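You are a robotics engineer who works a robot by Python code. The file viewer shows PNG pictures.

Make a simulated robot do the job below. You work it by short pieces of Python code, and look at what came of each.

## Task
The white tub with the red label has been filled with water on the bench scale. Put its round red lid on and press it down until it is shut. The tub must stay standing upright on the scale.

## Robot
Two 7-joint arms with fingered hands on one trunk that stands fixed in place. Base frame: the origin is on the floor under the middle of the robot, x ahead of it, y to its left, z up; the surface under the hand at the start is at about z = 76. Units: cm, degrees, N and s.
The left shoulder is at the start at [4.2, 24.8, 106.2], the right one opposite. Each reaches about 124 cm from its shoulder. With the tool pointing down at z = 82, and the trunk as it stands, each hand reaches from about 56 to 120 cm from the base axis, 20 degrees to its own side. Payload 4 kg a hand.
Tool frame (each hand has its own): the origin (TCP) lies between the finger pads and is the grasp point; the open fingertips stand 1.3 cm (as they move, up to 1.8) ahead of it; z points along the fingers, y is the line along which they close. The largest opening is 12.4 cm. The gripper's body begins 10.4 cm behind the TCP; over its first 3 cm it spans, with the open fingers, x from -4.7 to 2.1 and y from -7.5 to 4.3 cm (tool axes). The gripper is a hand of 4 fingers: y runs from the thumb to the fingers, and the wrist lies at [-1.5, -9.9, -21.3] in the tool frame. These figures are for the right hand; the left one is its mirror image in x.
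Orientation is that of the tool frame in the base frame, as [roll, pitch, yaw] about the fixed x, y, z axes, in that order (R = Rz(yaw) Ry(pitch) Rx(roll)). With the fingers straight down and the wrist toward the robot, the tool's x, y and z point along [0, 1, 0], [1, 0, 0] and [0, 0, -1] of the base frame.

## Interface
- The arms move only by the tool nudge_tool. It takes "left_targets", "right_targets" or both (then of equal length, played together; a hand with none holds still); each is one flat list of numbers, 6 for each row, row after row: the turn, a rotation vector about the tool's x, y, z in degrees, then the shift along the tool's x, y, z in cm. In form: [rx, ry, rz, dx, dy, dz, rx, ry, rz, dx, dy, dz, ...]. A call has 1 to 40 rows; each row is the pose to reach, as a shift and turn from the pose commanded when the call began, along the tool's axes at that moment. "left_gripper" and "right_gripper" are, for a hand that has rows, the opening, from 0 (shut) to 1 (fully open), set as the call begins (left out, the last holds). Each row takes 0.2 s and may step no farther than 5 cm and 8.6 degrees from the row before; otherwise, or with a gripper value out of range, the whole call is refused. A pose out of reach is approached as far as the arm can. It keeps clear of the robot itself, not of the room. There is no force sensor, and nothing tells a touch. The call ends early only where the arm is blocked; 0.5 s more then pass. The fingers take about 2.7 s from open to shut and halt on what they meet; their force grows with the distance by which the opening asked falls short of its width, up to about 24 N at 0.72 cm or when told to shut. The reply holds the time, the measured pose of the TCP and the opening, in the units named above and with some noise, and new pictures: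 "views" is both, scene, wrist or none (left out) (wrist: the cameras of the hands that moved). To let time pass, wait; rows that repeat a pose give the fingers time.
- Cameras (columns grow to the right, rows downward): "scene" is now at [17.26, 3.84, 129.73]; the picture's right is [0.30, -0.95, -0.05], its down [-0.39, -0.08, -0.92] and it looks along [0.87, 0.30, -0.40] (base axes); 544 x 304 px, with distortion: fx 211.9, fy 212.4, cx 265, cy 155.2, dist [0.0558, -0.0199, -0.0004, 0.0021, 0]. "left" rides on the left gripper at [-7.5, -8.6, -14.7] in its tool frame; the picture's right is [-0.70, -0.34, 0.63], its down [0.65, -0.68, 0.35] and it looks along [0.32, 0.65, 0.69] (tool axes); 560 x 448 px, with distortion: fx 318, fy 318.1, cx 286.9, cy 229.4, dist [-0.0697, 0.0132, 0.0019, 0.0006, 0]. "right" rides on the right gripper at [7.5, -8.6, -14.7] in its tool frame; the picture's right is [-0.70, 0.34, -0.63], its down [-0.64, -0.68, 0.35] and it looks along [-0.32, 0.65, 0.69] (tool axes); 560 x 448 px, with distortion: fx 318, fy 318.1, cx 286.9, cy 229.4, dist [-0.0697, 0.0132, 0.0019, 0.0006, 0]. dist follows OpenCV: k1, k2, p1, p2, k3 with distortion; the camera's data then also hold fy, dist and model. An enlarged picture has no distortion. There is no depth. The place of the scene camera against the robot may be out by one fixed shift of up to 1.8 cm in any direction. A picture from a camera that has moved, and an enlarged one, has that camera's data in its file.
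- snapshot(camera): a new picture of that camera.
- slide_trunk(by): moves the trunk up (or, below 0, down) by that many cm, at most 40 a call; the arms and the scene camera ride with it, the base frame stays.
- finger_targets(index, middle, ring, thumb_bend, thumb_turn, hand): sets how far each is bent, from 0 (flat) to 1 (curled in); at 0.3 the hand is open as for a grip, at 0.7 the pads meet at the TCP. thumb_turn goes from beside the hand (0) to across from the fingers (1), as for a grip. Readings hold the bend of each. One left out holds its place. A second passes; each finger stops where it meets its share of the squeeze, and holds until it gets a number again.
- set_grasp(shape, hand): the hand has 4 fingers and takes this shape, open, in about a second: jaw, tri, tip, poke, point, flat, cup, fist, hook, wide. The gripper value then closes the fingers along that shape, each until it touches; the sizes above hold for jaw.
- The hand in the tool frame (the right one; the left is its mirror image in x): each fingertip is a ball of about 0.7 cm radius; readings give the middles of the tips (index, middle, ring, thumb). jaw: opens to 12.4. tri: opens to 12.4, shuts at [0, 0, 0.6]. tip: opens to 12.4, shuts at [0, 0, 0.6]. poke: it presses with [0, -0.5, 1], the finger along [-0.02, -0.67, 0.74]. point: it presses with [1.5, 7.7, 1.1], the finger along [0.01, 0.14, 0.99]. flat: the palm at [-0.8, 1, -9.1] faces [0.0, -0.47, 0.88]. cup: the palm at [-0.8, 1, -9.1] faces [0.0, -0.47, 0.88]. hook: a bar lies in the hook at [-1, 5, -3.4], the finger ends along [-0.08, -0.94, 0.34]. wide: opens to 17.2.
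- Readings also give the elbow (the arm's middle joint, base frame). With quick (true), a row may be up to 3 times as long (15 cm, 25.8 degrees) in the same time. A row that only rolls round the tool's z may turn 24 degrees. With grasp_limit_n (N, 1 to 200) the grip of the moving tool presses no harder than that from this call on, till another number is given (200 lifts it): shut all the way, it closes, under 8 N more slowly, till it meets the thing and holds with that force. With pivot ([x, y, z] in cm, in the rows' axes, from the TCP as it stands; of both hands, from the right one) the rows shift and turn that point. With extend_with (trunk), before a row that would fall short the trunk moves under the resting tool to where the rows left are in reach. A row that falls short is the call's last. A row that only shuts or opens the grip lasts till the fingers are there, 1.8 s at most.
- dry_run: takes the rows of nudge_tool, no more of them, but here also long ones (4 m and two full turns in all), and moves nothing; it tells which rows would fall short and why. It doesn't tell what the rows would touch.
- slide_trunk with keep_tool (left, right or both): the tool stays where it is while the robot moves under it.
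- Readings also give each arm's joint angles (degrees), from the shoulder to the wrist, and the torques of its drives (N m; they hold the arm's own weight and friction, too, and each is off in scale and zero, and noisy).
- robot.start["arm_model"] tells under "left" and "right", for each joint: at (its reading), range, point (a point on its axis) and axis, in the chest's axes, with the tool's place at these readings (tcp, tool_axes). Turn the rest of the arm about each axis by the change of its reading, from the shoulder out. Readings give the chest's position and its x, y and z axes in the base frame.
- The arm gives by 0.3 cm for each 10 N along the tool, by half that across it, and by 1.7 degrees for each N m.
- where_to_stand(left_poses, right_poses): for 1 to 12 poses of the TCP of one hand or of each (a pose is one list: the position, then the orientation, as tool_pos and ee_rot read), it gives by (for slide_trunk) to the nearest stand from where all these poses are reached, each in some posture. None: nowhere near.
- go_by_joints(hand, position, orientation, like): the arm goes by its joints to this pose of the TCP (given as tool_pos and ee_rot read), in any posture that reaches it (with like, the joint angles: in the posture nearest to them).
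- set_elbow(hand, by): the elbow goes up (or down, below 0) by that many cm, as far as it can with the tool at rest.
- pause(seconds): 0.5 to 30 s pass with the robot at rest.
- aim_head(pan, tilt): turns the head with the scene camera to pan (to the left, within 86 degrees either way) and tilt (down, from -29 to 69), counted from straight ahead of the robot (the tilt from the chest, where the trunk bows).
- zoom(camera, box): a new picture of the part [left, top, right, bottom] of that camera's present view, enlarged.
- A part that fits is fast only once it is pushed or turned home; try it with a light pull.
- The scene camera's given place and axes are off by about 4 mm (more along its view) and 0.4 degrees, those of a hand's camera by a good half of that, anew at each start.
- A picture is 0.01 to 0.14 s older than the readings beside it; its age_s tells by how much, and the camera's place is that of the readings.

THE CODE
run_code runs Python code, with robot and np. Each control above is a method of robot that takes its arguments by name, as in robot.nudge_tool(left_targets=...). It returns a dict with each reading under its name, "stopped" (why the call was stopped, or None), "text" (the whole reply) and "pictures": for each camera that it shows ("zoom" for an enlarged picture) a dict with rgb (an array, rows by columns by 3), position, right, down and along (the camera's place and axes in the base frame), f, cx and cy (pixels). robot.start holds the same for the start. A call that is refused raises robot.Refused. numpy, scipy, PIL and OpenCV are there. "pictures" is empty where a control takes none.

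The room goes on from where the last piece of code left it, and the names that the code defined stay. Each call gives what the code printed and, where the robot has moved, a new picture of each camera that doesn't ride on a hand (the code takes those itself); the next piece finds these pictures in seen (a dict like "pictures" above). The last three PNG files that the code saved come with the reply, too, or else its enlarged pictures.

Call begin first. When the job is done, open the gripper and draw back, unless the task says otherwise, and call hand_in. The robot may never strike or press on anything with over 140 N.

Request:
begin()

```text
The code runs in /workdir/runs/start0.
t: 0.0
left_tool_pos: [58.4, 59.93, 107.81]
left_ee_rot: [-179.9, 0.1, 90.0]
left_gripper_width: 12.36
left_shape: jaw
left_bend: [0.3, 0.3, 0.3, 0.3, 0.98]
left_fingertips: [[-0.77, 6.97, 0.54], [0.98, 6.94, 0.48], [2.57, 6.99, 0.01], [-0.07, -6.88, 0.08]]
left_joint angles: [44.4, 77.8, 1.9, 112.6, 78.7, -94.9, 21.7]
left_joint torques: [19.46, 31.45, 13.06, -0.7, -0.26, 0.54, -0.07]
left_elbow: [13.49, 75.78, 99.46]
right_tool_pos: [82.32, -7.22, 106.48]
right_ee_rot: [-179.9, 0.0, 90.1]
right_gripper_width: 12.38
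right_shape: jaw
right_bend: [0.3, 0.3, 0.3, 0.3, 0.98]
right_fingertips: [[0.78, 6.88, 0.55], [-0.84, 6.99, 0.47], [-2.59, 7.03, 0.05], [0.05, -6.88, 0.15]]
right_joint angles: [101.4, 30.2, -68.4, 95.2, -119.1, 94.7, -121.8]
right_joint torques: [52.9, -2.71, 13.11, -0.78, -0.16, -0.5, -0.19]
right_elbow: [50.68, -47.95, 109.53]
trunk travel left (down, up): [-22.5, 25.3]
chest position: [0.71, 0.23, 106.55]
chest axes: [[0.9875, -0.0007, -0.1579], [0.0002, 1.0, -0.0029], [0.1579, 0.0028, 0.9875]]
head pan, tilt: [18.0, 14.7]
at 0 s; pictures: scene
```

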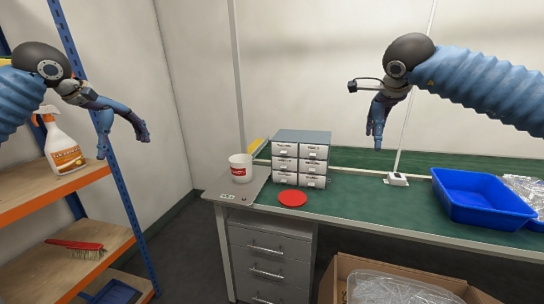

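```python
print(robot.start.keys())
print(robot.start['arm_model'])
p=robot.start['pictures']['scene']
print({k:v for k,v in p.items() if k!='rgb'})
r=robot.zoom(camera='scene',box=[190,130,340,220])
print(r['text'])
print({k:v for k,v in r['pictures']['zoom'].items() if k!='rgb'}, r['pictures']['zoom']['rgb'].shape)
```

```text
dict_keys(['stopped', 'text', 't', 'left_tool_pos', 'left_ee_rot', 'left_gripper_width', 'left_shape', 'left_bend', 'left_fingertips', 'left_joint angles', 'left_joint torques', 'left_elbow', 'right_tool_pos', 'right_ee_rot', 'right_gripper_width', 'right_shape', 'right_bend', 'right_fingertips', 'right_joint angles', 'right_joint torques', 'right_elbow', 'trunk travel left (down, up)', 'chest position', 'chest axes', 'head pan, tilt', 'pictures', 'arm_model'])
{'left': {'at': [44.42, 77.79, 1.89, 112.61, 78.75, -94.94, 21.69], 'range': [[-66.0, 170.0], [-23.0, 147.0], [-147.0, 147.0], [2.0, 144.0], [-164.0, 164.0], [-115.0, 115.0], [-172.0, 172.0]], 'point': [[3.44, 15.97, 0.18], [3.44, 24.5, 0.21], [5.75, 39.75, -2.09], [13.66, 75.37, -4.81], [24.0, 72.97, 6.88], [42.86, 60.86, 30.61], [46.84, 60.88, 26.8]], 'axis': [[0.0005, -1.0, -0.0029], [0.7108, -0.0017, 0.7034], [-0.1483, -0.9779, 0.1475], [0.7107, -0.2091, -0.6717], [-0.5778, 0.3712, -0.7269], [-0.2549, -0.9281, -0.2713], [-0.7228, -0.0035, 0.6911]], 'slides': [False, False, False, False, False, False, False], 'tcp': [56.08, 59.45, 11.15], 'tool_axes': [[-0.0005, 1.0, 0.0045], [0.9869, -0.0002, 0.1613], [0.1613, 0.0045, -0.9869]]}, 'right': {'at': [101.42, 30.2, -68.36, 95.22, -119.11, 94.66, -121.85], 'range': [[-66.0, 170.0], [-23.0, 147.0], [-147.0, 147.0], [2.0, 144.0], [-164.0, 164.0], [-115.0, 115.0], [-172.0, 172.0]], 'point': [[3.45, -16.58, 0.09], [3.46, -25.11, 0.07], [16.66,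 -32.96, 2.78], [48.88, -48.34, 10.78], [56.76, -36.93, 18.33], [66.68, -9.36, 32.71], [70.66, -9.34, 28.91]], 'axis': [[0.0005, -1.0, -0.0029], [0.2028, 0.0029, -0.9792], [0.8465, -0.5031, 0.1739], [-0.37, -0.3213, 0.8717], [0.304, 0.8447, 0.4404], [-0.587, 0.5302, -0.6118], [0.7231, 0.0036, -0.6907]], 'slides': [False, False, False, False, False, False, False], 'tcp': [79.91, -7.76, 13.28], 'tool_axes': [[-0.0005, 1.0, 0.0047], [0.9868, -0.0003, 0.1618], [0.1618, 0.0047, -0.9868]]}}
{'position': array([ 17.26,   3.84, 129.73]), 'right': array([ 0.3049, -0.9513, -0.046 ]), 'down': array([-0.3908, -0.0809, -0.9169]), 'along': array([ 0.8685,  0.2975, -0.3964]), 'f': 211.9, 'cx': 265.0, 'cy': 155.2, 'fy': 212.4, 'dist': array([ 0.0558, -0.0199, -0.0004,  0.0021,  0.    ]), 'model': 'radial', 'age_s': 0.049}
3.43 times; it has an f, cx and cy of its own
{'position': array([ 17.26,   3.84, 129.73]), 'right': array([ 0.3049, -0.9513, -0.046 ]), 'down': array([-0.3908, -0.0809, -0.9169]), 'along': array([ 0.8685,  0.2975, -0.3964]), 'f': 727.4, 'cx': 272.5, 'cy': 86.2, 'age_s': 0.049} (307, 544, 3)
at 0 s; pictures: 002_zoom.png
```

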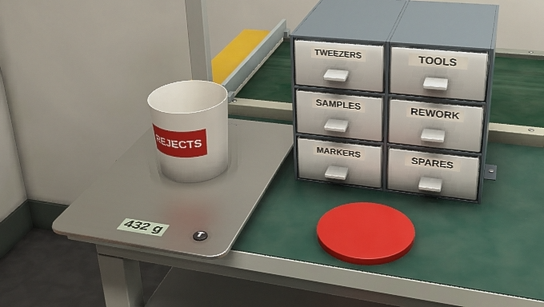

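```python
import numpy as np, cv2
from PIL import Image
from scipy.spatial.transform import Rotation as Rot
np.set_printoptions(precision=2,suppress=True)
def ray(p,u,v):
    if 'dist' in p and p.get('dist') is not None:
        K=np.array([[p['f'],0,p['cx']],[0,p.get('fy',p['f']),p['cy']],[0,0,1]])
        x,y=cv2.undistortPoints(np.array([[[u,v]]],float),K,np.array(p['dist'],float))[0,0]
    else:
        x=(u-p['cx'])/p['f']; y=(v-p['cy'])/p.get('fy',p['f'])
    d=np.array(p['right'])*x+np.array(p['down'])*y+np.array(p['along'])
    return np.array(p['position'],float),d/np.linalg.norm(d)
def onz(p,u,v,z):
    o,d=ray(p,u,v); return o+d*(z-o[2])/d[2]
def proj(p,X):
    X=np.atleast_2d(np.array(X,float))-p['position']
    c=np.stack([X@p['right'],X@p['down'],X@p['along']],1)
    K=np.array([[p['f'],0,p['cx']],[0,p.get('fy',p['f']),p['cy']],[0,0,1]])
    dist=np.array(p['dist'],float) if p.get('dist') is not None else np.zeros(5)
    return cv2.projectPoints(c,np.zeros(3),np.zeros(3),K,dist)[0][:,0]
def tri(*obs):
    A=np.zeros((3,3));b=np.zeros(3);rs=[]
    for p,u,v in obs:
        o,d=ray(p,u,v);M=np.eye(3)-np.outer(d,d);A+=M;b+=M@o;rs.append((o,M))
    X=np.linalg.solve(A,b)
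    return X,[np.linalg.norm(M@(X-o)) for o,M in rs]
def save(p,name,s=1):
    im=Image.fromarray(p['rgb'] if isinstance(p,dict) else p)
    if s!=1: im=im.resize((int(im.width*s),int(im.height*s)),Image.LANCZOS)
    im.save(name)
z0=r['pictures']['zoom']
for nm,(u,v),z in [('lid',(366,228),77),('tubbase',(194,165),78),('tubtop',(188,96),88),('drawerbase',(297,178),76),('drawerbase2',(478,203),76),('button',(200,236),78)]:
    print(nm,onz(z0,u,v,z))
zt=robot.zoom(camera='scene',box=[200,142,290,212])['pictures']['zoom']; save(zt,'a.png',2)
zl=robot.zoom(camera='scene',box=[250,175,340,225])['pictures']['zoom']; save(zl,'b.png',2)
sl=robot.snapshot(camera='left')['pictures']['left']
sr=robot.snapshot(camera='right')['pictures']['right']
save(np.hstack([sl['rgb'],sr['rgb']]),'c.png')
```

```text
lid [92.72 18.31 77.  ]
tubbase [100.88  45.1   78.  ]
tubtop [102.89  45.93  88.  ]
drawerbase [104.02  30.54  76.  ]
drawerbase2 [103.35   5.36  76.  ]
button [84.76 37.31 78.  ]
at 0 s; pictures: a.png, b.png, c.png
```

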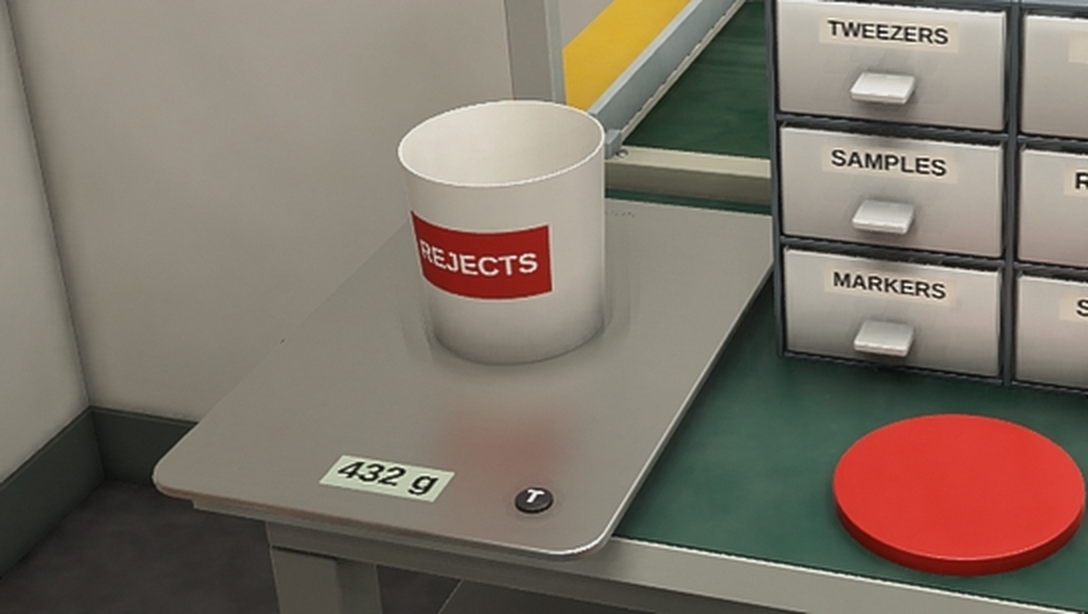

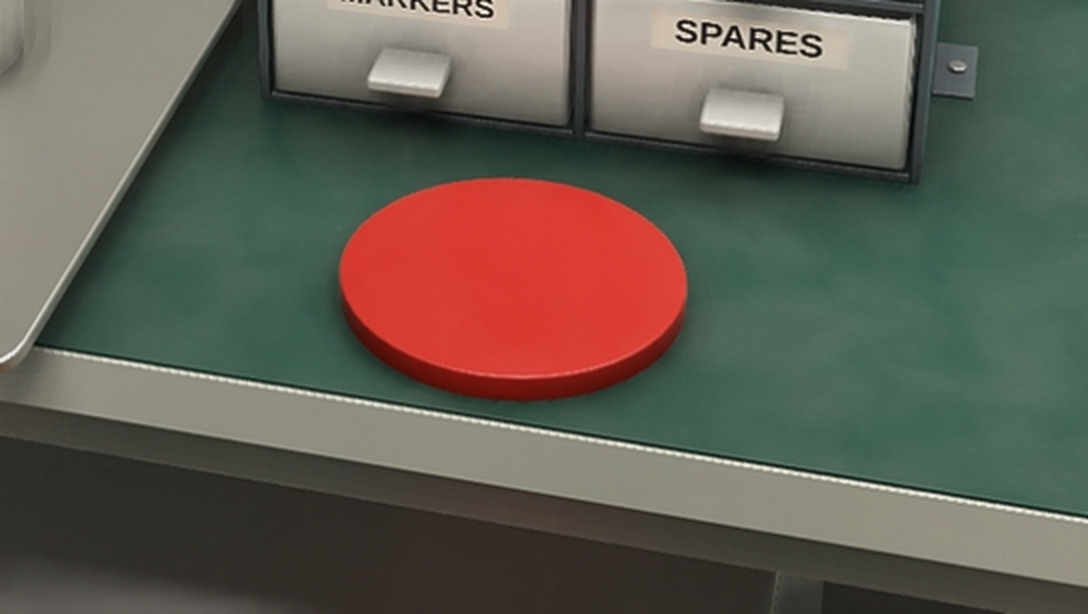

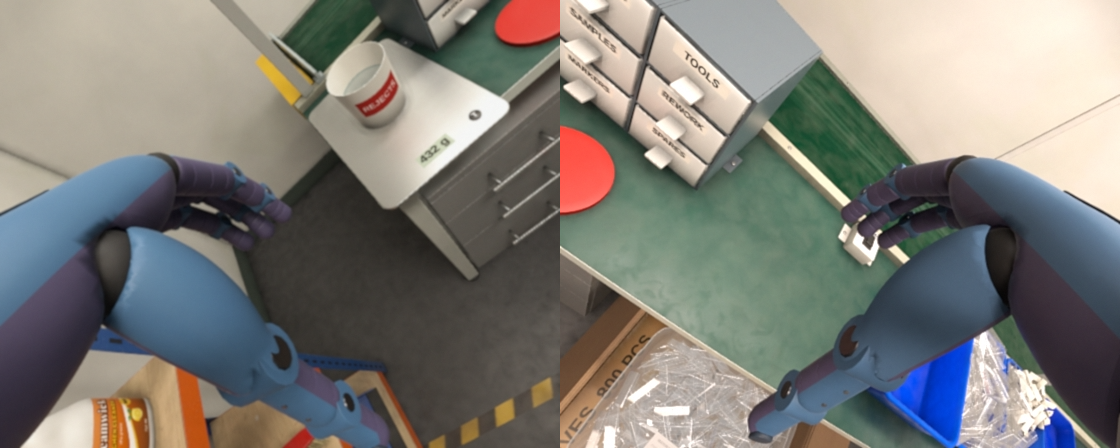

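```python
zL_t=robot.zoom(camera='left',box=[305,25,445,137])['pictures']['zoom']; save(zL_t,'a.png',2)
zL_l=robot.zoom(camera='left',box=[460,0,560,80])['pictures']['zoom']; save(zL_l,'b.png',2)
zR_l=robot.zoom(camera='right',box=[0,110,140,222])['pictures']['zoom']; save(zR_l,'c.png',2)
for p in (zt,zl,zL_t,zL_l,zR_l): print({k:v for k,v in p.items() if k!='rgb'},p['rgb'].shape)
```

```text
{'position': array([ 17.26,   3.84, 129.73]), 'right': array([ 0.3 , -0.95, -0.05]), 'down': array([-0.39, -0.08, -0.92]), 'along': array([ 0.87,  0.3 , -0.4 ]), 'f': 934.6, 'cx': 359.7, 'cy': 58.0, 'age_s': 0.049} (307, 544, 3)
{'position': array([ 17.26,   3.84, 129.73]), 'right': array([ 0.3 , -0.95, -0.05]), 'down': array([-0.39, -0.08, -0.92]), 'along': array([ 0.87,  0.3 , -0.4 ]), 'f': 1290.5, 'cx': 91.2, 'cy': -117.1, 'age_s': 0.049} (307, 544, 3)
{'position': array([ 49.87,  52.65, 122.6 ]), 'right': array([-0.34, -0.7 , -0.63]), 'down': array([-0.68,  0.64, -0.35]), 'along': array([ 0.65,  0.31, -0.69]), 'f': 1166.2, 'cx': -56.9, 'cy': 786.8, 'age_s': 0.049} (445, 560, 3)
{'position': array([ 49.87,  52.65, 122.6 ]), 'right': array([-0.34, -0.7 , -0.63]), 'down': array([-0.68,  0.64, -0.35]), 'along': array([ 0.65,  0.31, -0.69]), 'f': 1508.5, 'cx': -846.1, 'cy': 1181.7, 'age_s': 0.049} (445, 560, 3)
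{'position': array([ 73.65,   0.64, 121.17]), 'right': array([ 0.34, -0.7 ,  0.63]), 'down': array([-0.68, -0.64, -0.34]), 'along': array([ 0.65, -0.32, -0.69]), 'f': 1132.9, 'cx': 1091.4, 'cy': 464.4, 'age_s': 0.028} (445, 560, 3)
at 0 s; pictures: a.png, b.png, c.png
```

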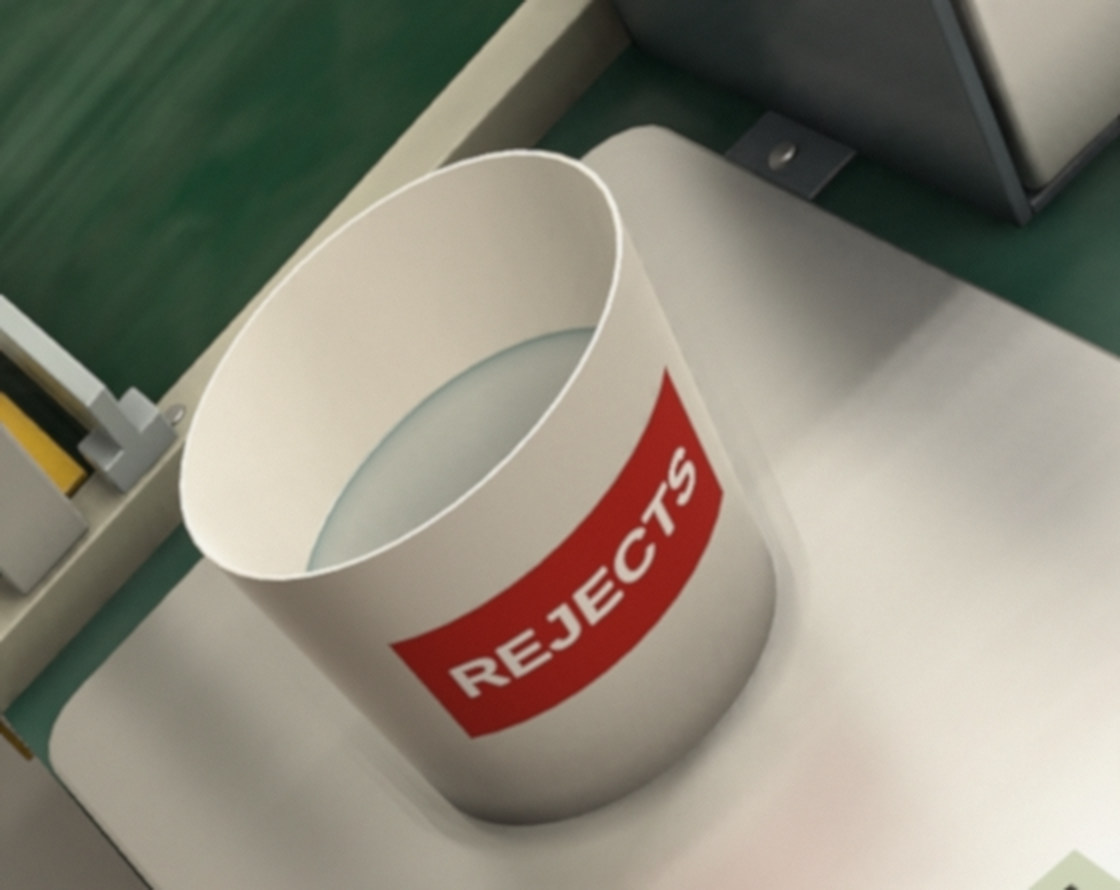

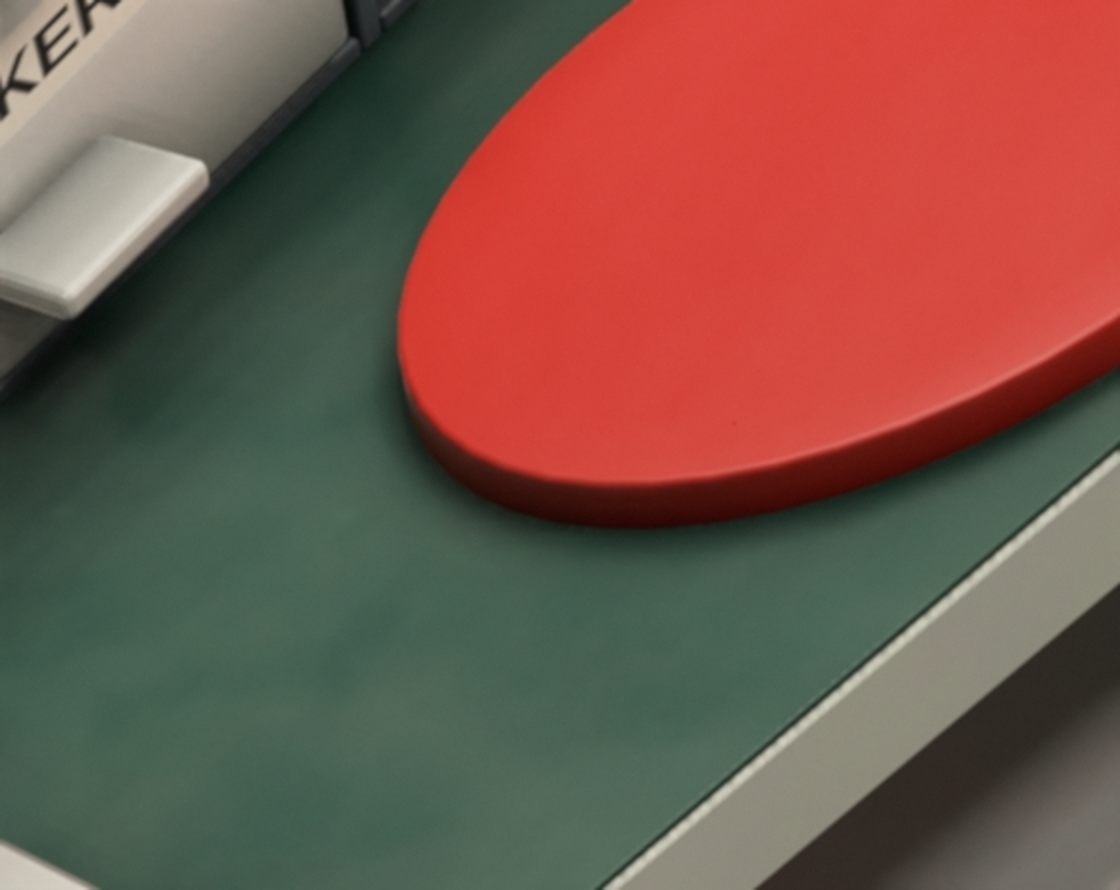

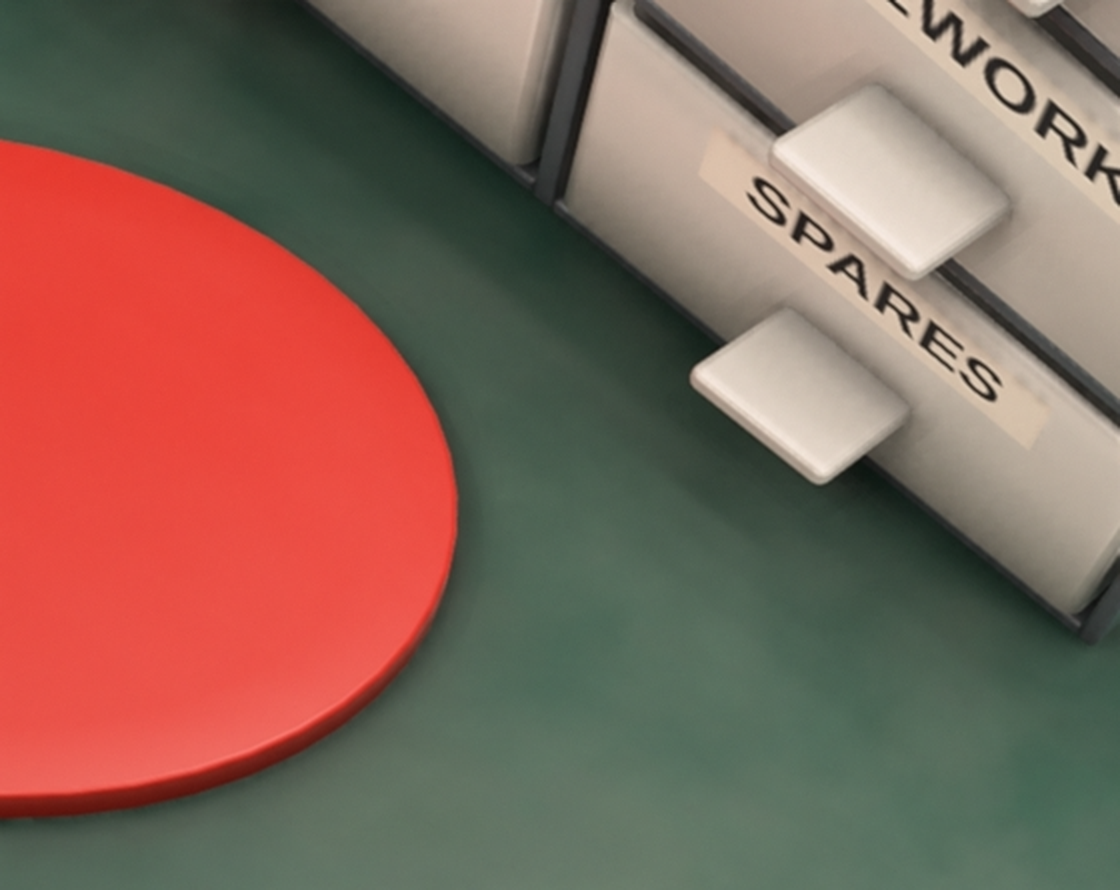

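```python
from scipy.optimize import least_squares
def h(pts,s=2): return (np.array(pts,float)+0.5)/s-0.5
def circ_at(p,pts,z):
    P=np.array([onz(p,u,v,z)[:2] for u,v in pts])
    A=np.c_[2*P,np.ones(len(P))]; s=np.linalg.lstsq(A,(P**2).sum(1),rcond=None)[0]
    R=np.sqrt(s[2]+s[0]**2+s[1]**2)
    return s[0],s[1],R,np.std(np.linalg.norm(P-s[:2],axis=1))
def fitcirc(views,x0):
    def res(x):
        return np.concatenate([[np.linalg.norm(onz(p,u,v,x[2])[:2]-x[:2])-x[3] for u,v in pts] for p,pts in views])
    s=least_squares(res,x0); return s.x,np.std(s.fun)
lid_s=h([(340,270),(360,226),(420,190),(505,177),(600,197),(665,240),(687,285),(660,338),(590,370),(520,377),(440,364),(370,327)])
lid_L=h([(632,0),(545,75),(460,170),(410,265),(398,330),(420,410),(500,467),(620,484),(800,460),(960,400),(1110,322)])
lid_R=h([(0,139),(150,178),(300,255),(410,370),(457,500),(430,615),(340,705),(200,770),(20,795)])
for z in (76,77,78):
    print(z,[np.round(circ_at(p,pts,z),2) for p,pts in ((zl,lid_s),(zL_l,lid_L),(zR_l,lid_R))])
print(fitcirc([(zL_l,lid_L),(zR_l,lid_R)],[92,18,77,6]))
print(fitcirc([(zl,lid_s),(zL_l,lid_L),(zR_l,lid_R)],[92,18,77,6]))
tub_s=h([(398,152),(415,126),(465,106),(520,100),(580,109),(605,131),(585,160),(530,181),(475,185),(420,174)])
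tub_L=h([(520,151),(590,172),(620,240),(598,325),(540,425),(450,508),(360,558),(275,579),(205,552),(182,490),(205,395),(270,290),(360,213),(440,169)])
for z in (86,88,90):
    print(z,[np.round(circ_at(p,pts,z),2) for p,pts in ((zt,tub_s),(zL_t,tub_L))])
print(fitcirc([(zt,tub_s),(zL_t,tub_L)],[100,45,88,6]))
```

```text
76 [array([93.98, 18.67,  6.13,  0.09]), array([91.31, 16.77,  6.1 ,  0.02]), array([90.72, 18.62,  5.98,  0.02])]
77 [array([92.56, 18.4 ,  6.01,  0.09]), array([90.42, 17.54,  5.97,  0.02]), array([90.35, 18.22,  5.85,  0.02])]
78 [array([91.13, 18.12,  5.9 ,  0.09]), array([89.53, 18.31,  5.84,  0.02]), array([89.97, 17.82,  5.72,  0.02])]
(array([90.04, 18.04, 77.51,  5.83]), np.float64(0.0593155764070249))
(array([89.51, 18.13, 78.64,  5.93]), np.float64(0.4786046024510168))
86 [array([107.17,  48.08,   6.02,   0.06]), array([102.43,  43.11,   5.89,   0.06])]
88 [array([103.06,  46.06,   5.74,   0.06]), array([99.56, 43.63,  5.56,  0.05])]
90 [array([98.95, 44.04,  5.47,  0.06]), array([96.69, 44.15,  5.24,  0.05])]
(array([96.57, 43.96, 90.63,  5.28]), np.float64(0.7362272671251907))
at 0 s; pictures: none, as the robot has not moved
```

```python
a=robot.aim_head(pan=60,tilt=15)['pictures']['scene']; save(a,'a.png',2); sc60=a
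b=robot.aim_head(pan=20,tilt=15); print(b['text']); b=b['pictures']['scene']; save(b,'b.png',2)
```

```text
t: 3.0
left_tool_pos: [58.39, 59.97, 107.79]
left_ee_rot: [-179.9, 0.1, 90.0]
left_gripper_width: 12.36
left_shape: jaw
left_bend: [0.3, 0.3, 0.3, 0.3, 0.98]
left_fingertips: [[-0.77, 6.97, 0.54], [0.98, 6.94, 0.48], [2.57, 6.99, 0.01], [-0.07, -6.88, 0.08]]
left_joint angles: [44.4, 77.8, 1.9, 112.5, 78.8, -94.9, 21.7]
left_joint torques: [19.84, 30.62, 12.54, -0.83, -0.4, 0.56, 0.02]
left_elbow: [13.49, 75.78, 99.46]
right_tool_pos: [82.3, -7.16, 106.5]
right_ee_rot: [-179.9, 0.0, 90.1]
right_gripper_width: 12.38
right_shape: jaw
right_bend: [0.3, 0.3, 0.3, 0.3, 0.98]
right_fingertips: [[0.78, 6.88, 0.55], [-0.84, 6.99, 0.47], [-2.59, 7.03, 0.05], [0.05, -6.88, 0.15]]
right_joint angles: [101.4, 30.2, -68.4, 95.2, -119.1, 94.7, -121.8]
right_joint torques: [52.54, -3.39, 12.8, -0.5, -0.28, -0.36, -0.14]
right_elbow: [50.68, -47.95, 109.53]
trunk travel left (down, up): [-22.5, 25.3]
chest position: [0.71, 0.23, 106.55]
chest axes: [[0.9875, -0.0005, -0.1579], [0.0, 1.0, -0.0029], [0.1579, 0.0029, 0.9875]]
head pan, tilt: [20.1, 14.9]
at 3 s; pictures: scene, a.png, b.png
```

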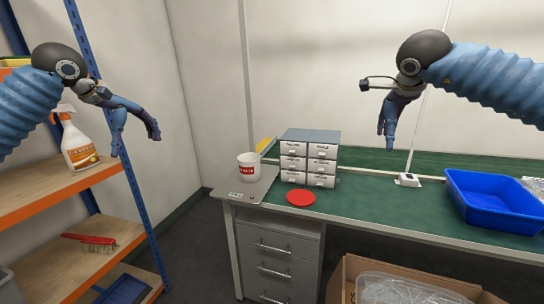

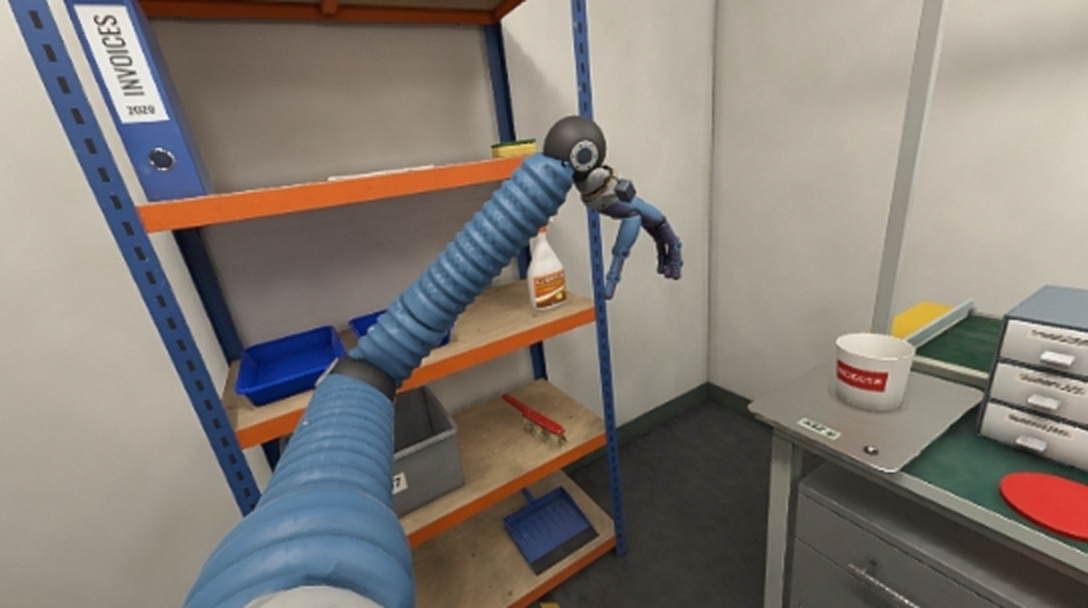

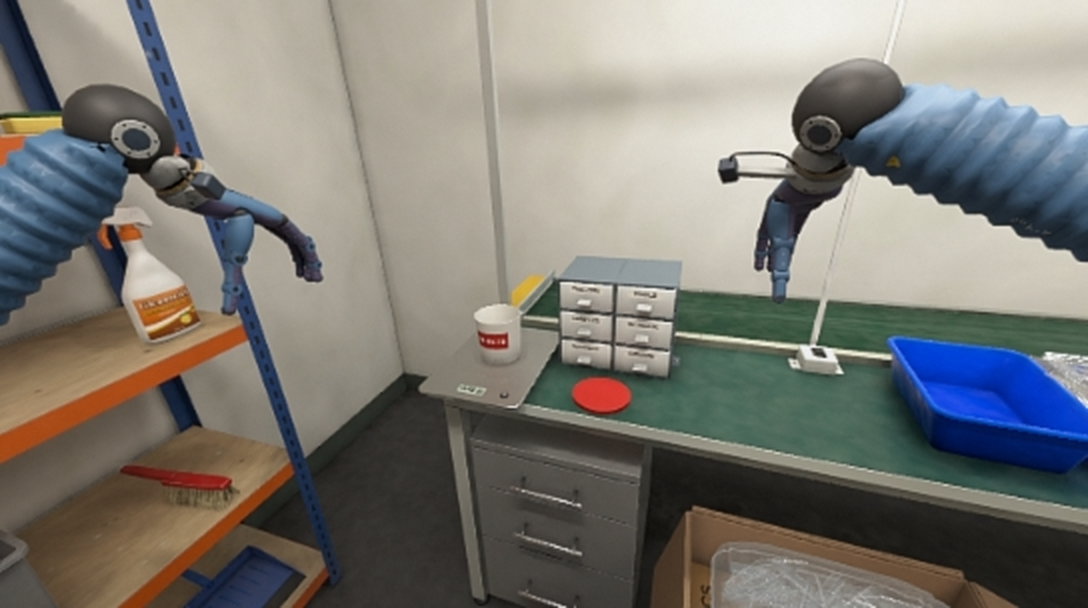

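```python
print('shelf foot',onz(sc60,311,277,0))
def Rrpy(rpy): return Rot.from_euler('xyz',rpy,degrees=True)
def down(yaw): return Rrpy([180,0,yaw])
cmd={'left':[np.array([58.39,59.95,107.8]),Rrpy([-179.9,0.1,90.0])],'right':[np.array([82.31,-7.19,106.49]),Rrpy([-179.9,0,90.1])]}
last={}
def rows_to(hand,way,step=3.0,astep=6.0,hold=0):
    p0,R0=cmd[hand]; rows=[]; pa,Ra=p0,R0
    for pb,Rb in way:
        pb=np.array(pb,float); Rb=Ra if Rb is None else Rb
        rv=(Ra.inv()*Rb).as_rotvec()
        n=max(1,int(np.ceil(max(np.linalg.norm(pb-pa)/step,np.degrees(np.linalg.norm(rv))/astep))))
        for i in range(1,n+1):
            p=pa+(pb-pa)*i/n; R=Ra*Rot.from_rotvec(rv*i/n)
            rows.append(list((R0.inv()*R).as_rotvec(degrees=True))+list(R0.inv().apply(p-p0)))
        pa,Ra=pb,Rb
    rows+= [rows[-1]]*hold
    return rows,(pa,Ra)
def show(r,hand):
    print('t',r['t'],'stopped',r['stopped'],hand,r[hand+'_tool_pos'],r[hand+'_ee_rot'],'w',r[hand+'_gripper_width'],'elbow',r[hand+'_elbow'])
def move(hand,p=None,R=None,way=None,step=3.0,astep=6.0,hold=0,grip=None,quiet=False,**kw):
    if way is None: way=[(cmd[hand][0] if p is None else p,R)]
    rows,end=rows_to(hand,way,step,astep,hold)
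    a={hand+'_targets':[float(x) for x in np.ravel(rows)]}
    if grip is not None: a[hand+'_gripper']=grip
    r=robot.nudge_tool(**a,**kw); last['r']=r
    cmd[hand]=list(end)
    err=np.array(r[hand+'_tool_pos'])-end[0]
    if not quiet: show(r,hand); print('  err',err)
    if r['stopped'] or np.linalg.norm(err)>1.5:
        print('!!',r['text'][:600])
    return r
def dry(hand,way):
    rows,end=rows_to(hand,way,1000,170)
    r=robot.dry_run(**{hand+'_targets':[float(x) for x in np.ravel(rows)]}); print(r['text']); return r
def sync(hand,r):
    cmd[hand]=[np.array(r[hand+'_tool_pos'],float),Rrpy(r[hand+'_ee_rot'])]
for yaw in (90,45,0):
    print('yaw',yaw)
    dry('left',[([85,40,105],down(yaw)),([90,18,100],None),([90,18,77],None),([90,18,100],None),([99.5,43.6,100],None),([99.5,43.6,88],None)])
```

```text
shelf foot [79.89 98.59  0.  ]
yaw 90
every row is in reach
left fingertips at the last pose, as now bent (base frame): [[106.3, 42.8, 87.8], [106.3, 44.5, 87.8], [106.4, 46.2, 88.3], [92.5, 43.6, 88.2]]
yaw 45
every row is in reach
left fingertips at the last pose, as now bent (base frame): [[103.7, 38.2, 87.8], [104.9, 39.4, 87.8], [106.2, 40.5, 88.3], [94.5, 48.5, 88.2]]
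yaw 0
left hand would fall short: row 5, 6 (row 5: the arm is stretched; short by 3.3 cm and 0.0 degrees; the last pose is in reach with the trunk moved by -5.0 cm; with extend_with the robot looks for a place from which the rows are in reach)
left fingertips at the last pose, as now bent (base frame): [[98.6, 36.7, 87.8], [100.3, 36.7, 87.8], [102.0, 36.6, 88.3], [99.4, 50.5, 88.2]]
at 3 s; pictures: scene
```

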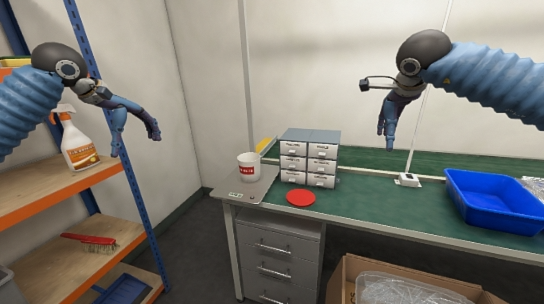

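```python
r=move('left',[80,50,104],down(90))
v1=robot.snapshot(camera='left')['pictures']['left']; save(v1,'a.png',2)
print({k:v for k,v in v1.items() if k!='rgb'})
print(r['text'])
```

```text
t 5.2 stopped None left [79.81, 50.12, 104.2] [-179.6, 0.0, 90.1] w 12.36 elbow [35.6, 64.65, 94.6]
  err [-0.19  0.12  0.2 ]
{'position': array([ 71.34,  42.87, 118.89]), 'right': array([-0.34, -0.7 , -0.63]), 'down': array([-0.68,  0.64, -0.34]), 'along': array([ 0.65,  0.32, -0.69]), 'f': 318.0, 'cx': 286.9, 'cy': 229.4, 'fy': 318.1, 'dist': array([-0.07,  0.01,  0.  ,  0.  ,  0.  ]), 'model': 'radial', 'age_s': 0.034}
t: 5.2
left_tool_pos: [79.81, 50.12, 104.2]
left_ee_rot: [-179.6, 0.0, 90.1]
left_gripper_width: 12.36
left_shape: jaw
left_bend: [0.3, 0.3, 0.3, 0.3, 0.98]
left_fingertips: [[-0.77, 6.97, 0.54], [0.98, 6.94, 0.48], [2.57, 6.99, 0.01], [-0.07, -6.88, 0.08]]
left_joint angles: [72.9, 51.8, -25.9, 94.6, 56.9, -98.4, 19.7]
left_joint torques: [38.05, 12.0, 11.81, 4.53, -0.46, 0.63, 0.09]
left_elbow: [35.6, 64.65, 94.6]
right_tool_pos: [82.32, -7.16, 106.54]
right_ee_rot: [-179.9, 0.0, 90.1]
right_gripper_width: 12.38
right_shape: jaw
right_bend: [0.3, 0.3, 0.3, 0.3, 0.98]
right_fingertips: [[0.78, 6.88, 0.55], [-0.84, 6.99, 0.47], [-2.59, 7.03, 0.05], [0.05, -6.88, 0.15]]
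right_joint angles: [101.6, 30.1, -68.4, 95.4, -119.1, 94.9, -121.7]
right_joint torques: [53.35, -2.75, 12.97, -0.1, -0.2, -0.28, -0.15]
right_elbow: [50.71, -48.05, 109.81]
left joints allow a turn about the tool's z of: [150.0, -150.0]
trunk travel left (down, up): [-22.5, 25.3]
chest position: [0.92, 0.26, 106.59]
chest axes: [[0.9872, 0.0, -0.1594], [-0.0003, 1.0, -0.0019], [0.1594, 0.0019, 0.9872]]
head pan, tilt: [20.1, 14.9]
at 5 s; pictures: scene, a.png
```

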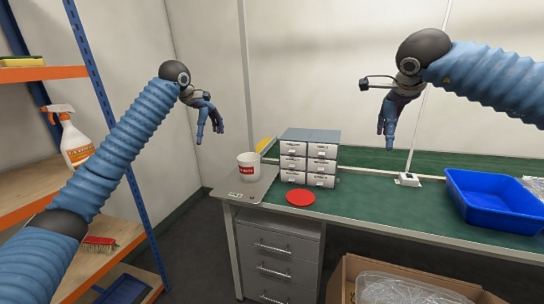

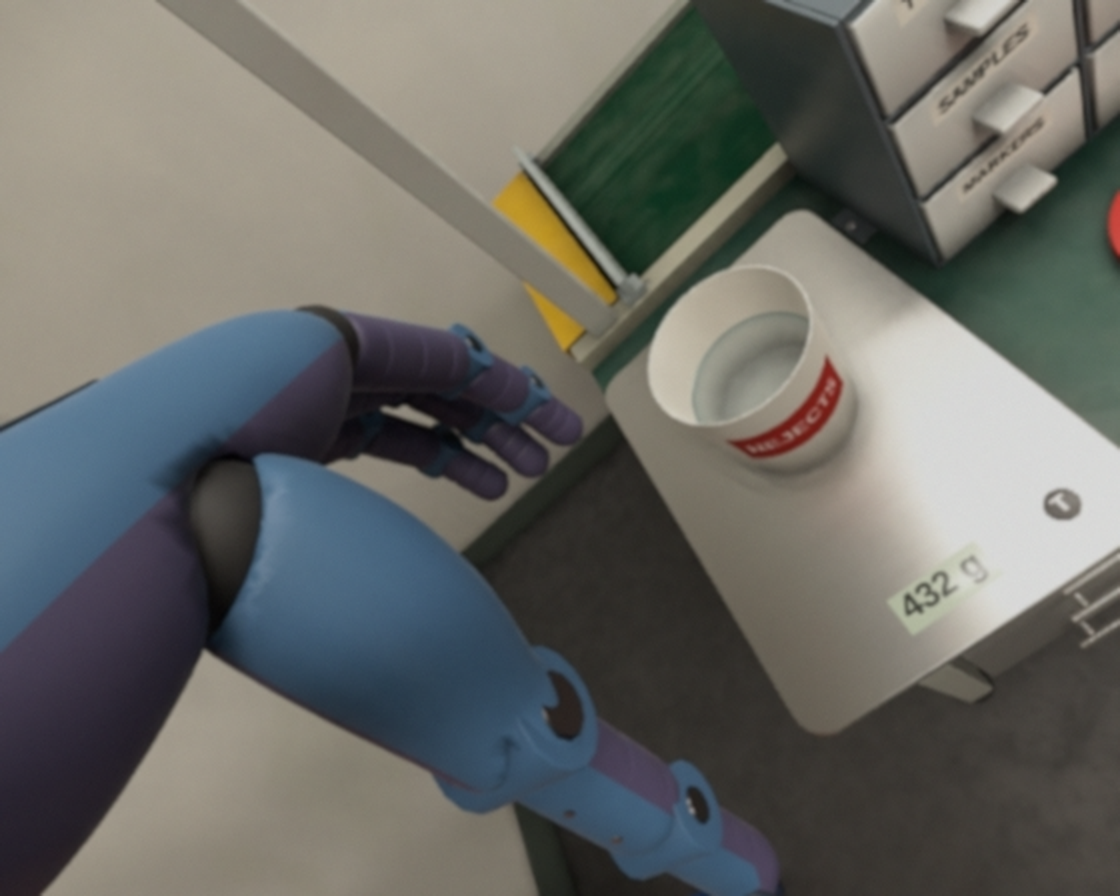

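```python
def circ3(c,R,n=72):
    a=np.linspace(0,2*np.pi,n,endpoint=False)
    return np.c_[c[0]+R*np.cos(a),c[1]+R*np.sin(a),np.full(n,c[2])]
def zoom_on(cam,pts,m=12,snap=None):
    s=snap or robot.snapshot(camera=cam)['pictures'][cam]
    uv=proj(s,pts); H,W=s['rgb'].shape[:2]
    l,t=uv.min(0)-m; rr,b=uv.max(0)+m
    box=[int(max(0,l)),int(max(0,t)),int(min(W,rr)),int(min(H,b))]
    return s,robot.zoom(camera=cam,box=box)['pictures']['zoom']
tub=np.array([99.5,43.6,88.0]); tubR=5.55
TV=[]
s,z=zoom_on('left',circ3(tub,tubR)); TV.append((s,z))
r=move('left',[95,53,102],down(90))
s,z=zoom_on('left',circ3(tub,tubR)); TV.append((s,z))
r=move('left',[95,53,102],down(45))
s,z=zoom_on('left',circ3(tub,tubR)); TV.append((s,z))
save(np.hstack([t[0]['rgb'] for t in TV]),'a.png')
save(np.hstack([t[1]['rgb'] for t in TV]),'b.png')
```

```text
t 6.9 stopped None left [95.04, 53.2, 102.03] [-179.7, 0.0, 90.0] w 12.36 elbow [43.96, 57.26, 97.87]
  err [0.04 0.2  0.03]
t 9.8 stopped None left [94.93, 53.06, 102.43] [179.9, -0.1, 45.1] w 12.36 elbow [46.69, 54.66, 100.93]
  err [-0.07  0.06  0.43]
at 10 s; pictures: scene, a.png, b.png
```

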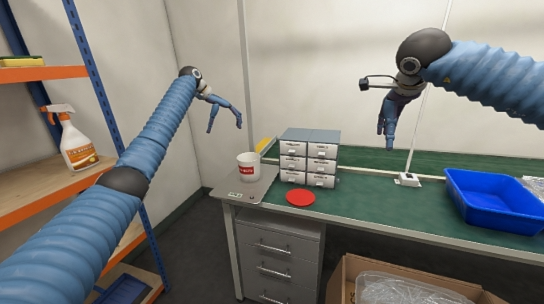

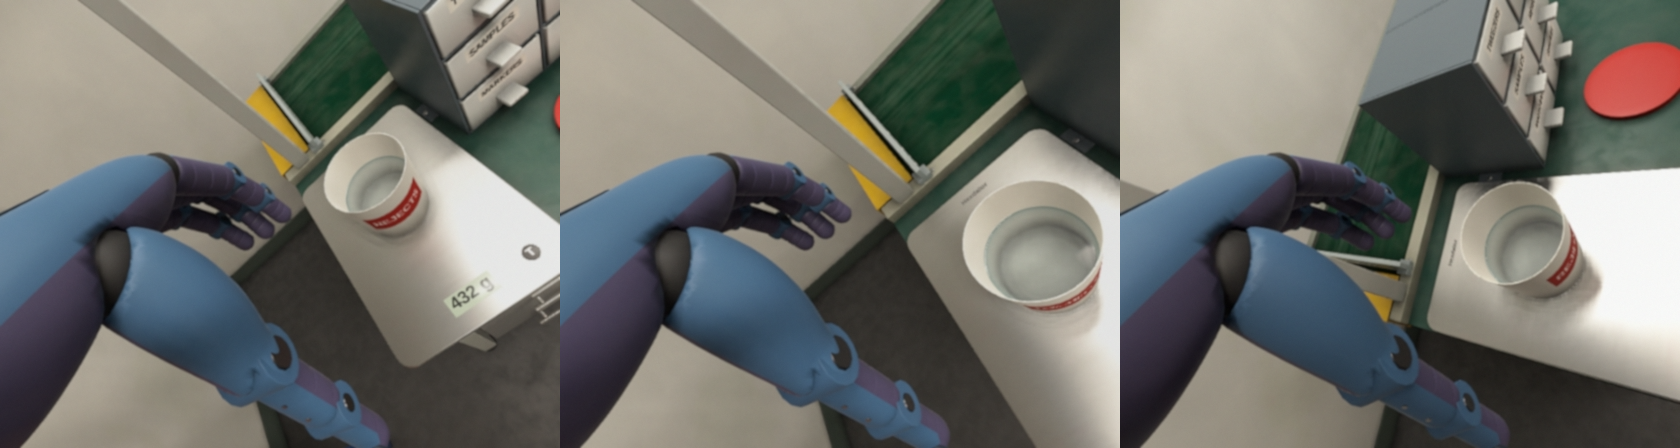

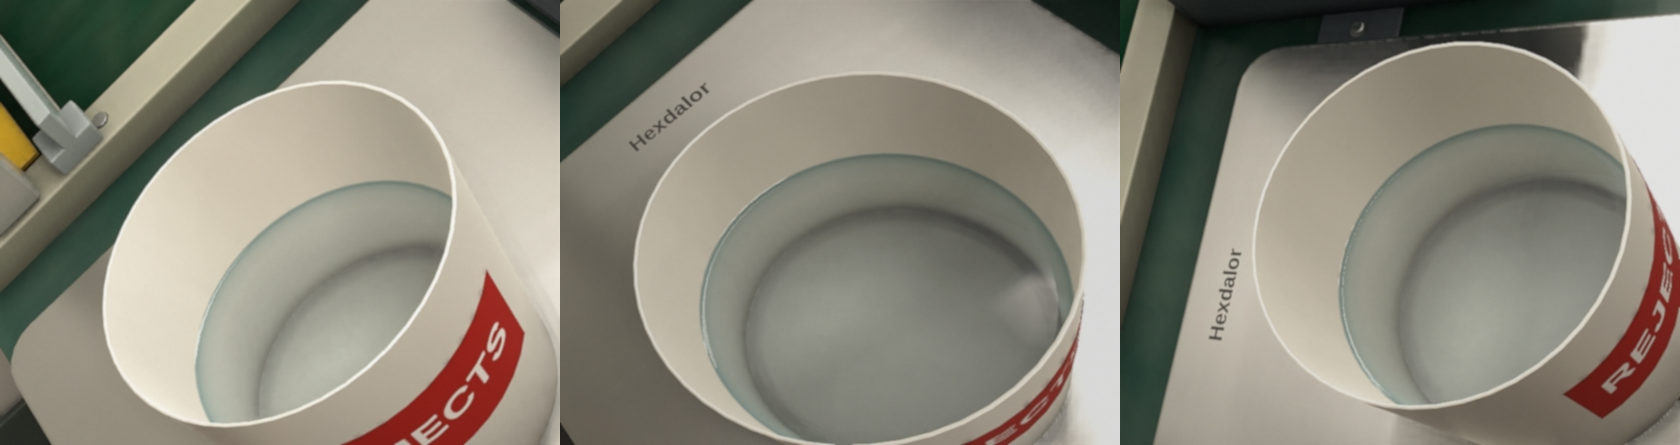

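```python
from scipy.ndimage import map_coordinates, gaussian_filter
def refine_ridge(p,pts0,w=8,n=90):
    g=gaussian_filter(p['rgb'].astype(float).mean(2),0.8)
    (cx,cy),(a,b),an=cv2.fitEllipse(np.array(pts0,np.float32))
    t=np.linspace(0,2*np.pi,n,endpoint=False); c,s=np.cos(np.radians(an)),np.sin(np.radians(an))
    M=np.array([[c,-s],[s,c]])
    P=(M@np.array([a/2*np.cos(t),b/2*np.sin(t)])).T+[cx,cy]
    N=(M@np.array([b*np.cos(t),a*np.sin(t)])).T; N/=np.linalg.norm(N,axis=1)[:,None]
    out=[];ks=np.arange(-w,w+.01,.25)
    for q,nn in zip(P,N):
        f=lambda k: map_coordinates(g,[q[1]+k*nn[1],q[0]+k*nn[0]],order=1,mode='nearest')
        sc=f(ks)-np.maximum(f(ks-4),f(ks+4))
        i=sc.argmax()
        if sc[i]>4 and 0<i<len(ks)-1: out.append(q+ks[i]*nn)
    return np.array(out)
g0=[[(330,82),(420,110),(454,200),(420,315),(330,400),(220,425),(135,390),(104,305),(140,190),(230,112)],
    [(310,73),(440,108),(522,245),(490,375),(400,432),(200,430),(110,360),(75,270),(110,165),(200,95)],
    [(345,43),(450,80),(508,200),(480,310),(390,390),(290,407),(180,355),(134,255),(170,135),(255,65)]]
TP=[refine_ridge(TV[i][1],g0[i]) for i in range(3)]
TP0=refine_ridge(zL_t,tub_L,w=4)
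views=[(TV[i][1],TP[i]) for i in range(3)]+[(zL_t,TP0)]
print([len(v[1]) for v in views])
x,sd=fitcirc(views,[99.5,43.6,88,5.5]); print(x,sd)
for p,pts in views: print(np.round(circ_at(p,pts,x[2]),3))
print('scene',circ_at(zt,tub_s,x[2]))
```

```text
[90, 56, 84, 84]
[97.66 43.98 89.28  5.3 ] 0.07036191545990787
[97.62 44.05  5.3   0.02]
[97.83 43.94  5.28  0.01]
[97.59 44.01  5.28  0.02]
[97.67 43.93  5.3   0.03]
scene (np.float64(100.43481871276863), np.float64(44.76855915260329), np.float64(5.565119220176272), np.float64(0.056585198113909316))
at 10 s; pictures: none, as the robot has not moved
```

```python
tub=x[:3].copy(); tubR=x[3]
print('cab bottom FL',tri((v1,470,132),(TV[2][0],423,168)))
print('cab top FL',tri((v1,419,11),(TV[2][0],356,66)))
print('handle markers',tri((v1,508,106),(TV[2][0],443,123)))
lid=np.array([89.8,18.1,77.8])
LV=[]
r=move('left',way=[([84,40,104],down(45)),([84,30,100],down(45))])
s,z=zoom_on('left',circ3(lid,5.8)); LV.append((s,z))
r=move('left',[88,24,94],down(20))
s,z=zoom_on('left',circ3(lid,5.8)); LV.append((s,z))
save(np.hstack([t[0]['rgb'] for t in LV]),'a.png')
save(np.hstack([t[1]['rgb'] for t in LV]),'b.png',1.5)
```

```text
cab bottom FL (array([100.38,  29.68,  76.63]), [np.float64(0.11996207222399113), np.float64(0.11996207222400493)])
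cab top FL (array([99.83, 29.96, 97.82]), [np.float64(0.3247316072031461), np.float64(0.3247316072031614)])
handle markers (array([96.69, 25.97, 81.09]), [np.float64(0.01944272001620448), np.float64(0.019442720016212313)])
t 12.8 stopped None left [84.03, 29.96, 100.41] [179.9, 0.0, 45.1] w 12.36 elbow [44.33, 54.5, 91.37]
  err [ 0.03 -0.04  0.41]
t 14.3 stopped None left [87.84, 23.83, 94.24] [179.8, 0.1, 20.2] w 12.36 elbow [47.3, 49.05, 90.19]
  err [-0.16 -0.17  0.24]
at 14 s; pictures: scene, a.png, b.png
```

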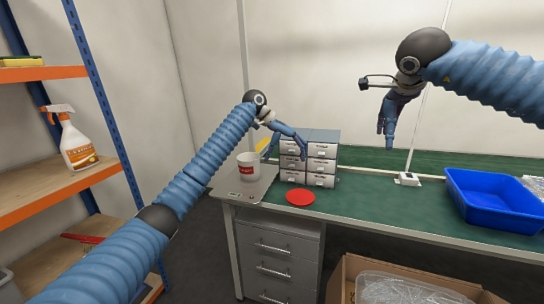

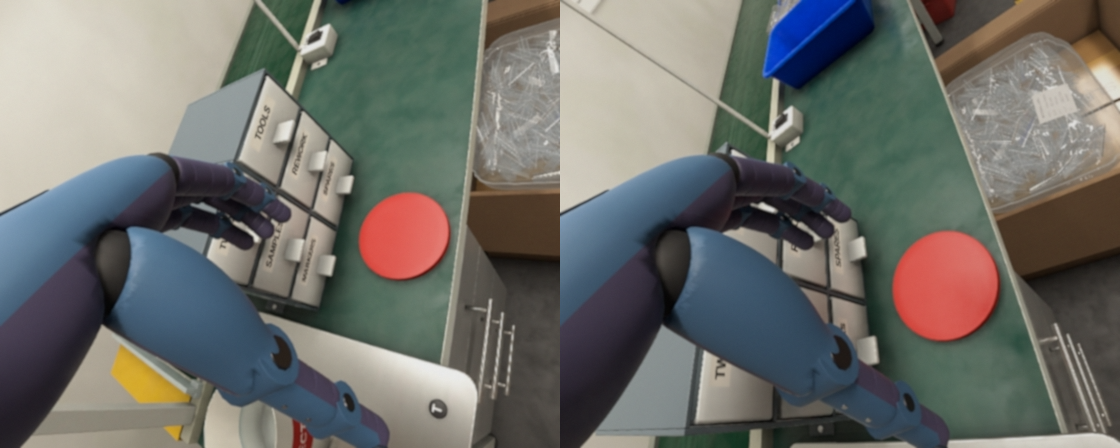

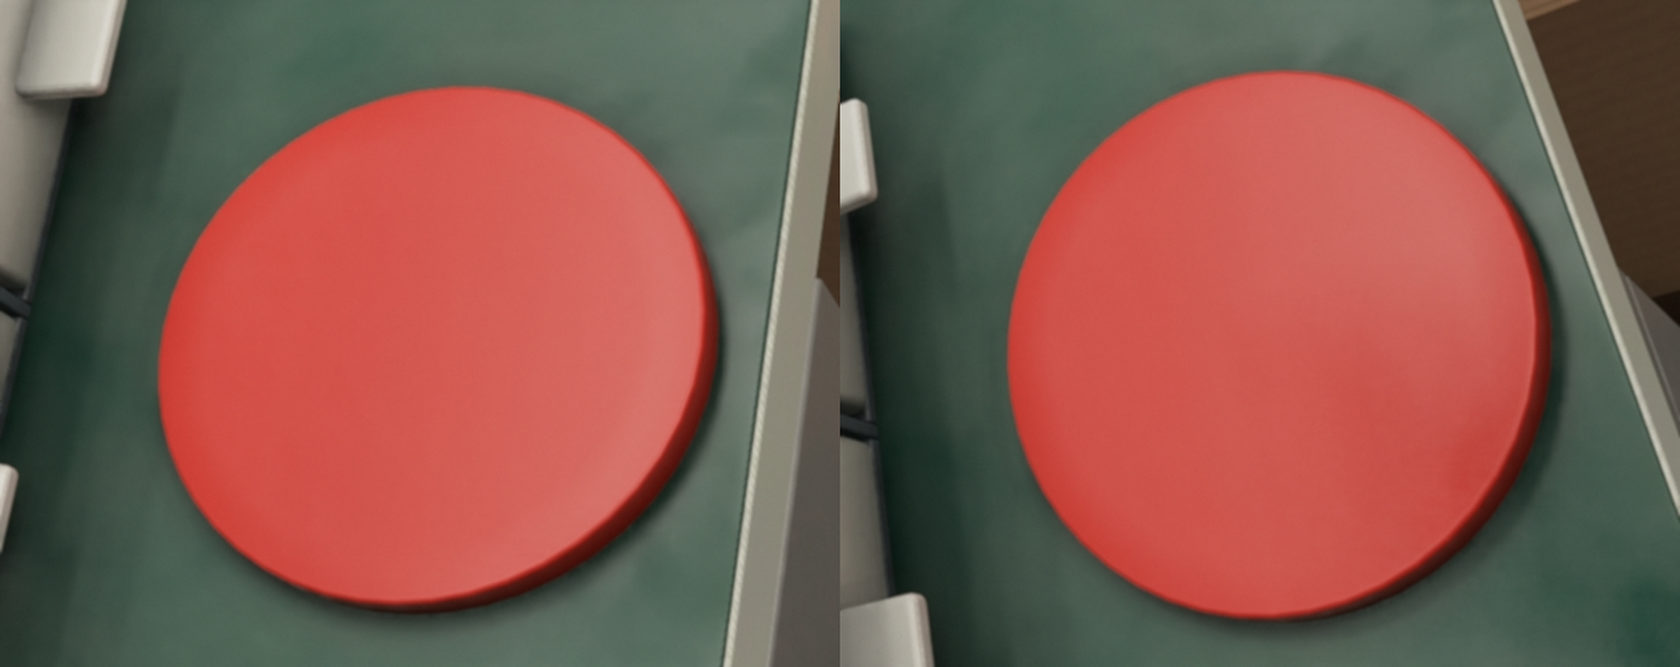

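```python
def top_outline(p,thr=165,border=3):
    im=p['rgb'].astype(int)
    m=((im[...,0]>thr)&(im[...,0]-im[...,1]>50)).astype(np.uint8)
    cs,_=cv2.findContours(m,cv2.RETR_EXTERNAL,cv2.CHAIN_APPROX_NONE)
    c=max(cs,key=cv2.contourArea)[:,0].astype(float); H,W=m.shape
    c=c[(c[:,0]>border)&(c[:,0]<W-1-border)&(c[:,1]>border)&(c[:,1]<H-1-border)]
    return c[::max(1,len(c)//80)]
lviews=[(p,top_outline(p)) for p in (LV[0][1],LV[1][1],zL_l,zR_l)]
x,sd=fitcirc(lviews,[90,18,77.5,5.8]); print('all',x,sd)
for p,pts in lviews: print(np.round(circ_at(p,pts,x[2]),3))
x2,sd=fitcirc(lviews[:3],[90,18,77.5,5.8]); print('left only',x2,sd)
# thickness from left start view and scene
low_L=h([(440,462),(520,512),(640,528),(800,505),(960,445),(1100,378)])
low_s=h([(350,320),(400,370),(470,395),(530,400),(600,388),(660,355)])
for p,top,low in ((zL_l,top_outline(zL_l),low_L),(zl,top_outline(zl),low_s)):
    c=circ_at(p,top,x[2])
    f=lambda z:[np.linalg.norm(onz(p,u,v,z[0])[:2]-c[:2])-c[2] for u,v in low]
    s=least_squares(f,[77]); print(np.round(c,2),x[2]-s.x,np.std(s.fun))
```

```text
all [89.78 18.15 77.63  5.84] 0.14154708220901757
[89.63 18.18  5.8   0.01]
[89.64 18.35  5.78  0.01]
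[89.83 18.    5.87  0.01]
[90.07 17.95  5.75  0.01]
left only [89.47 18.41 78.04  5.74] 0.05815615105157665
[89.83 18.    5.87  0.01] [0.88] 0.03845033808810744
[91.6  18.2   5.91  0.03] [0.87] 0.04656288536780253
at 14 s; pictures: none, as the robot has not moved
```

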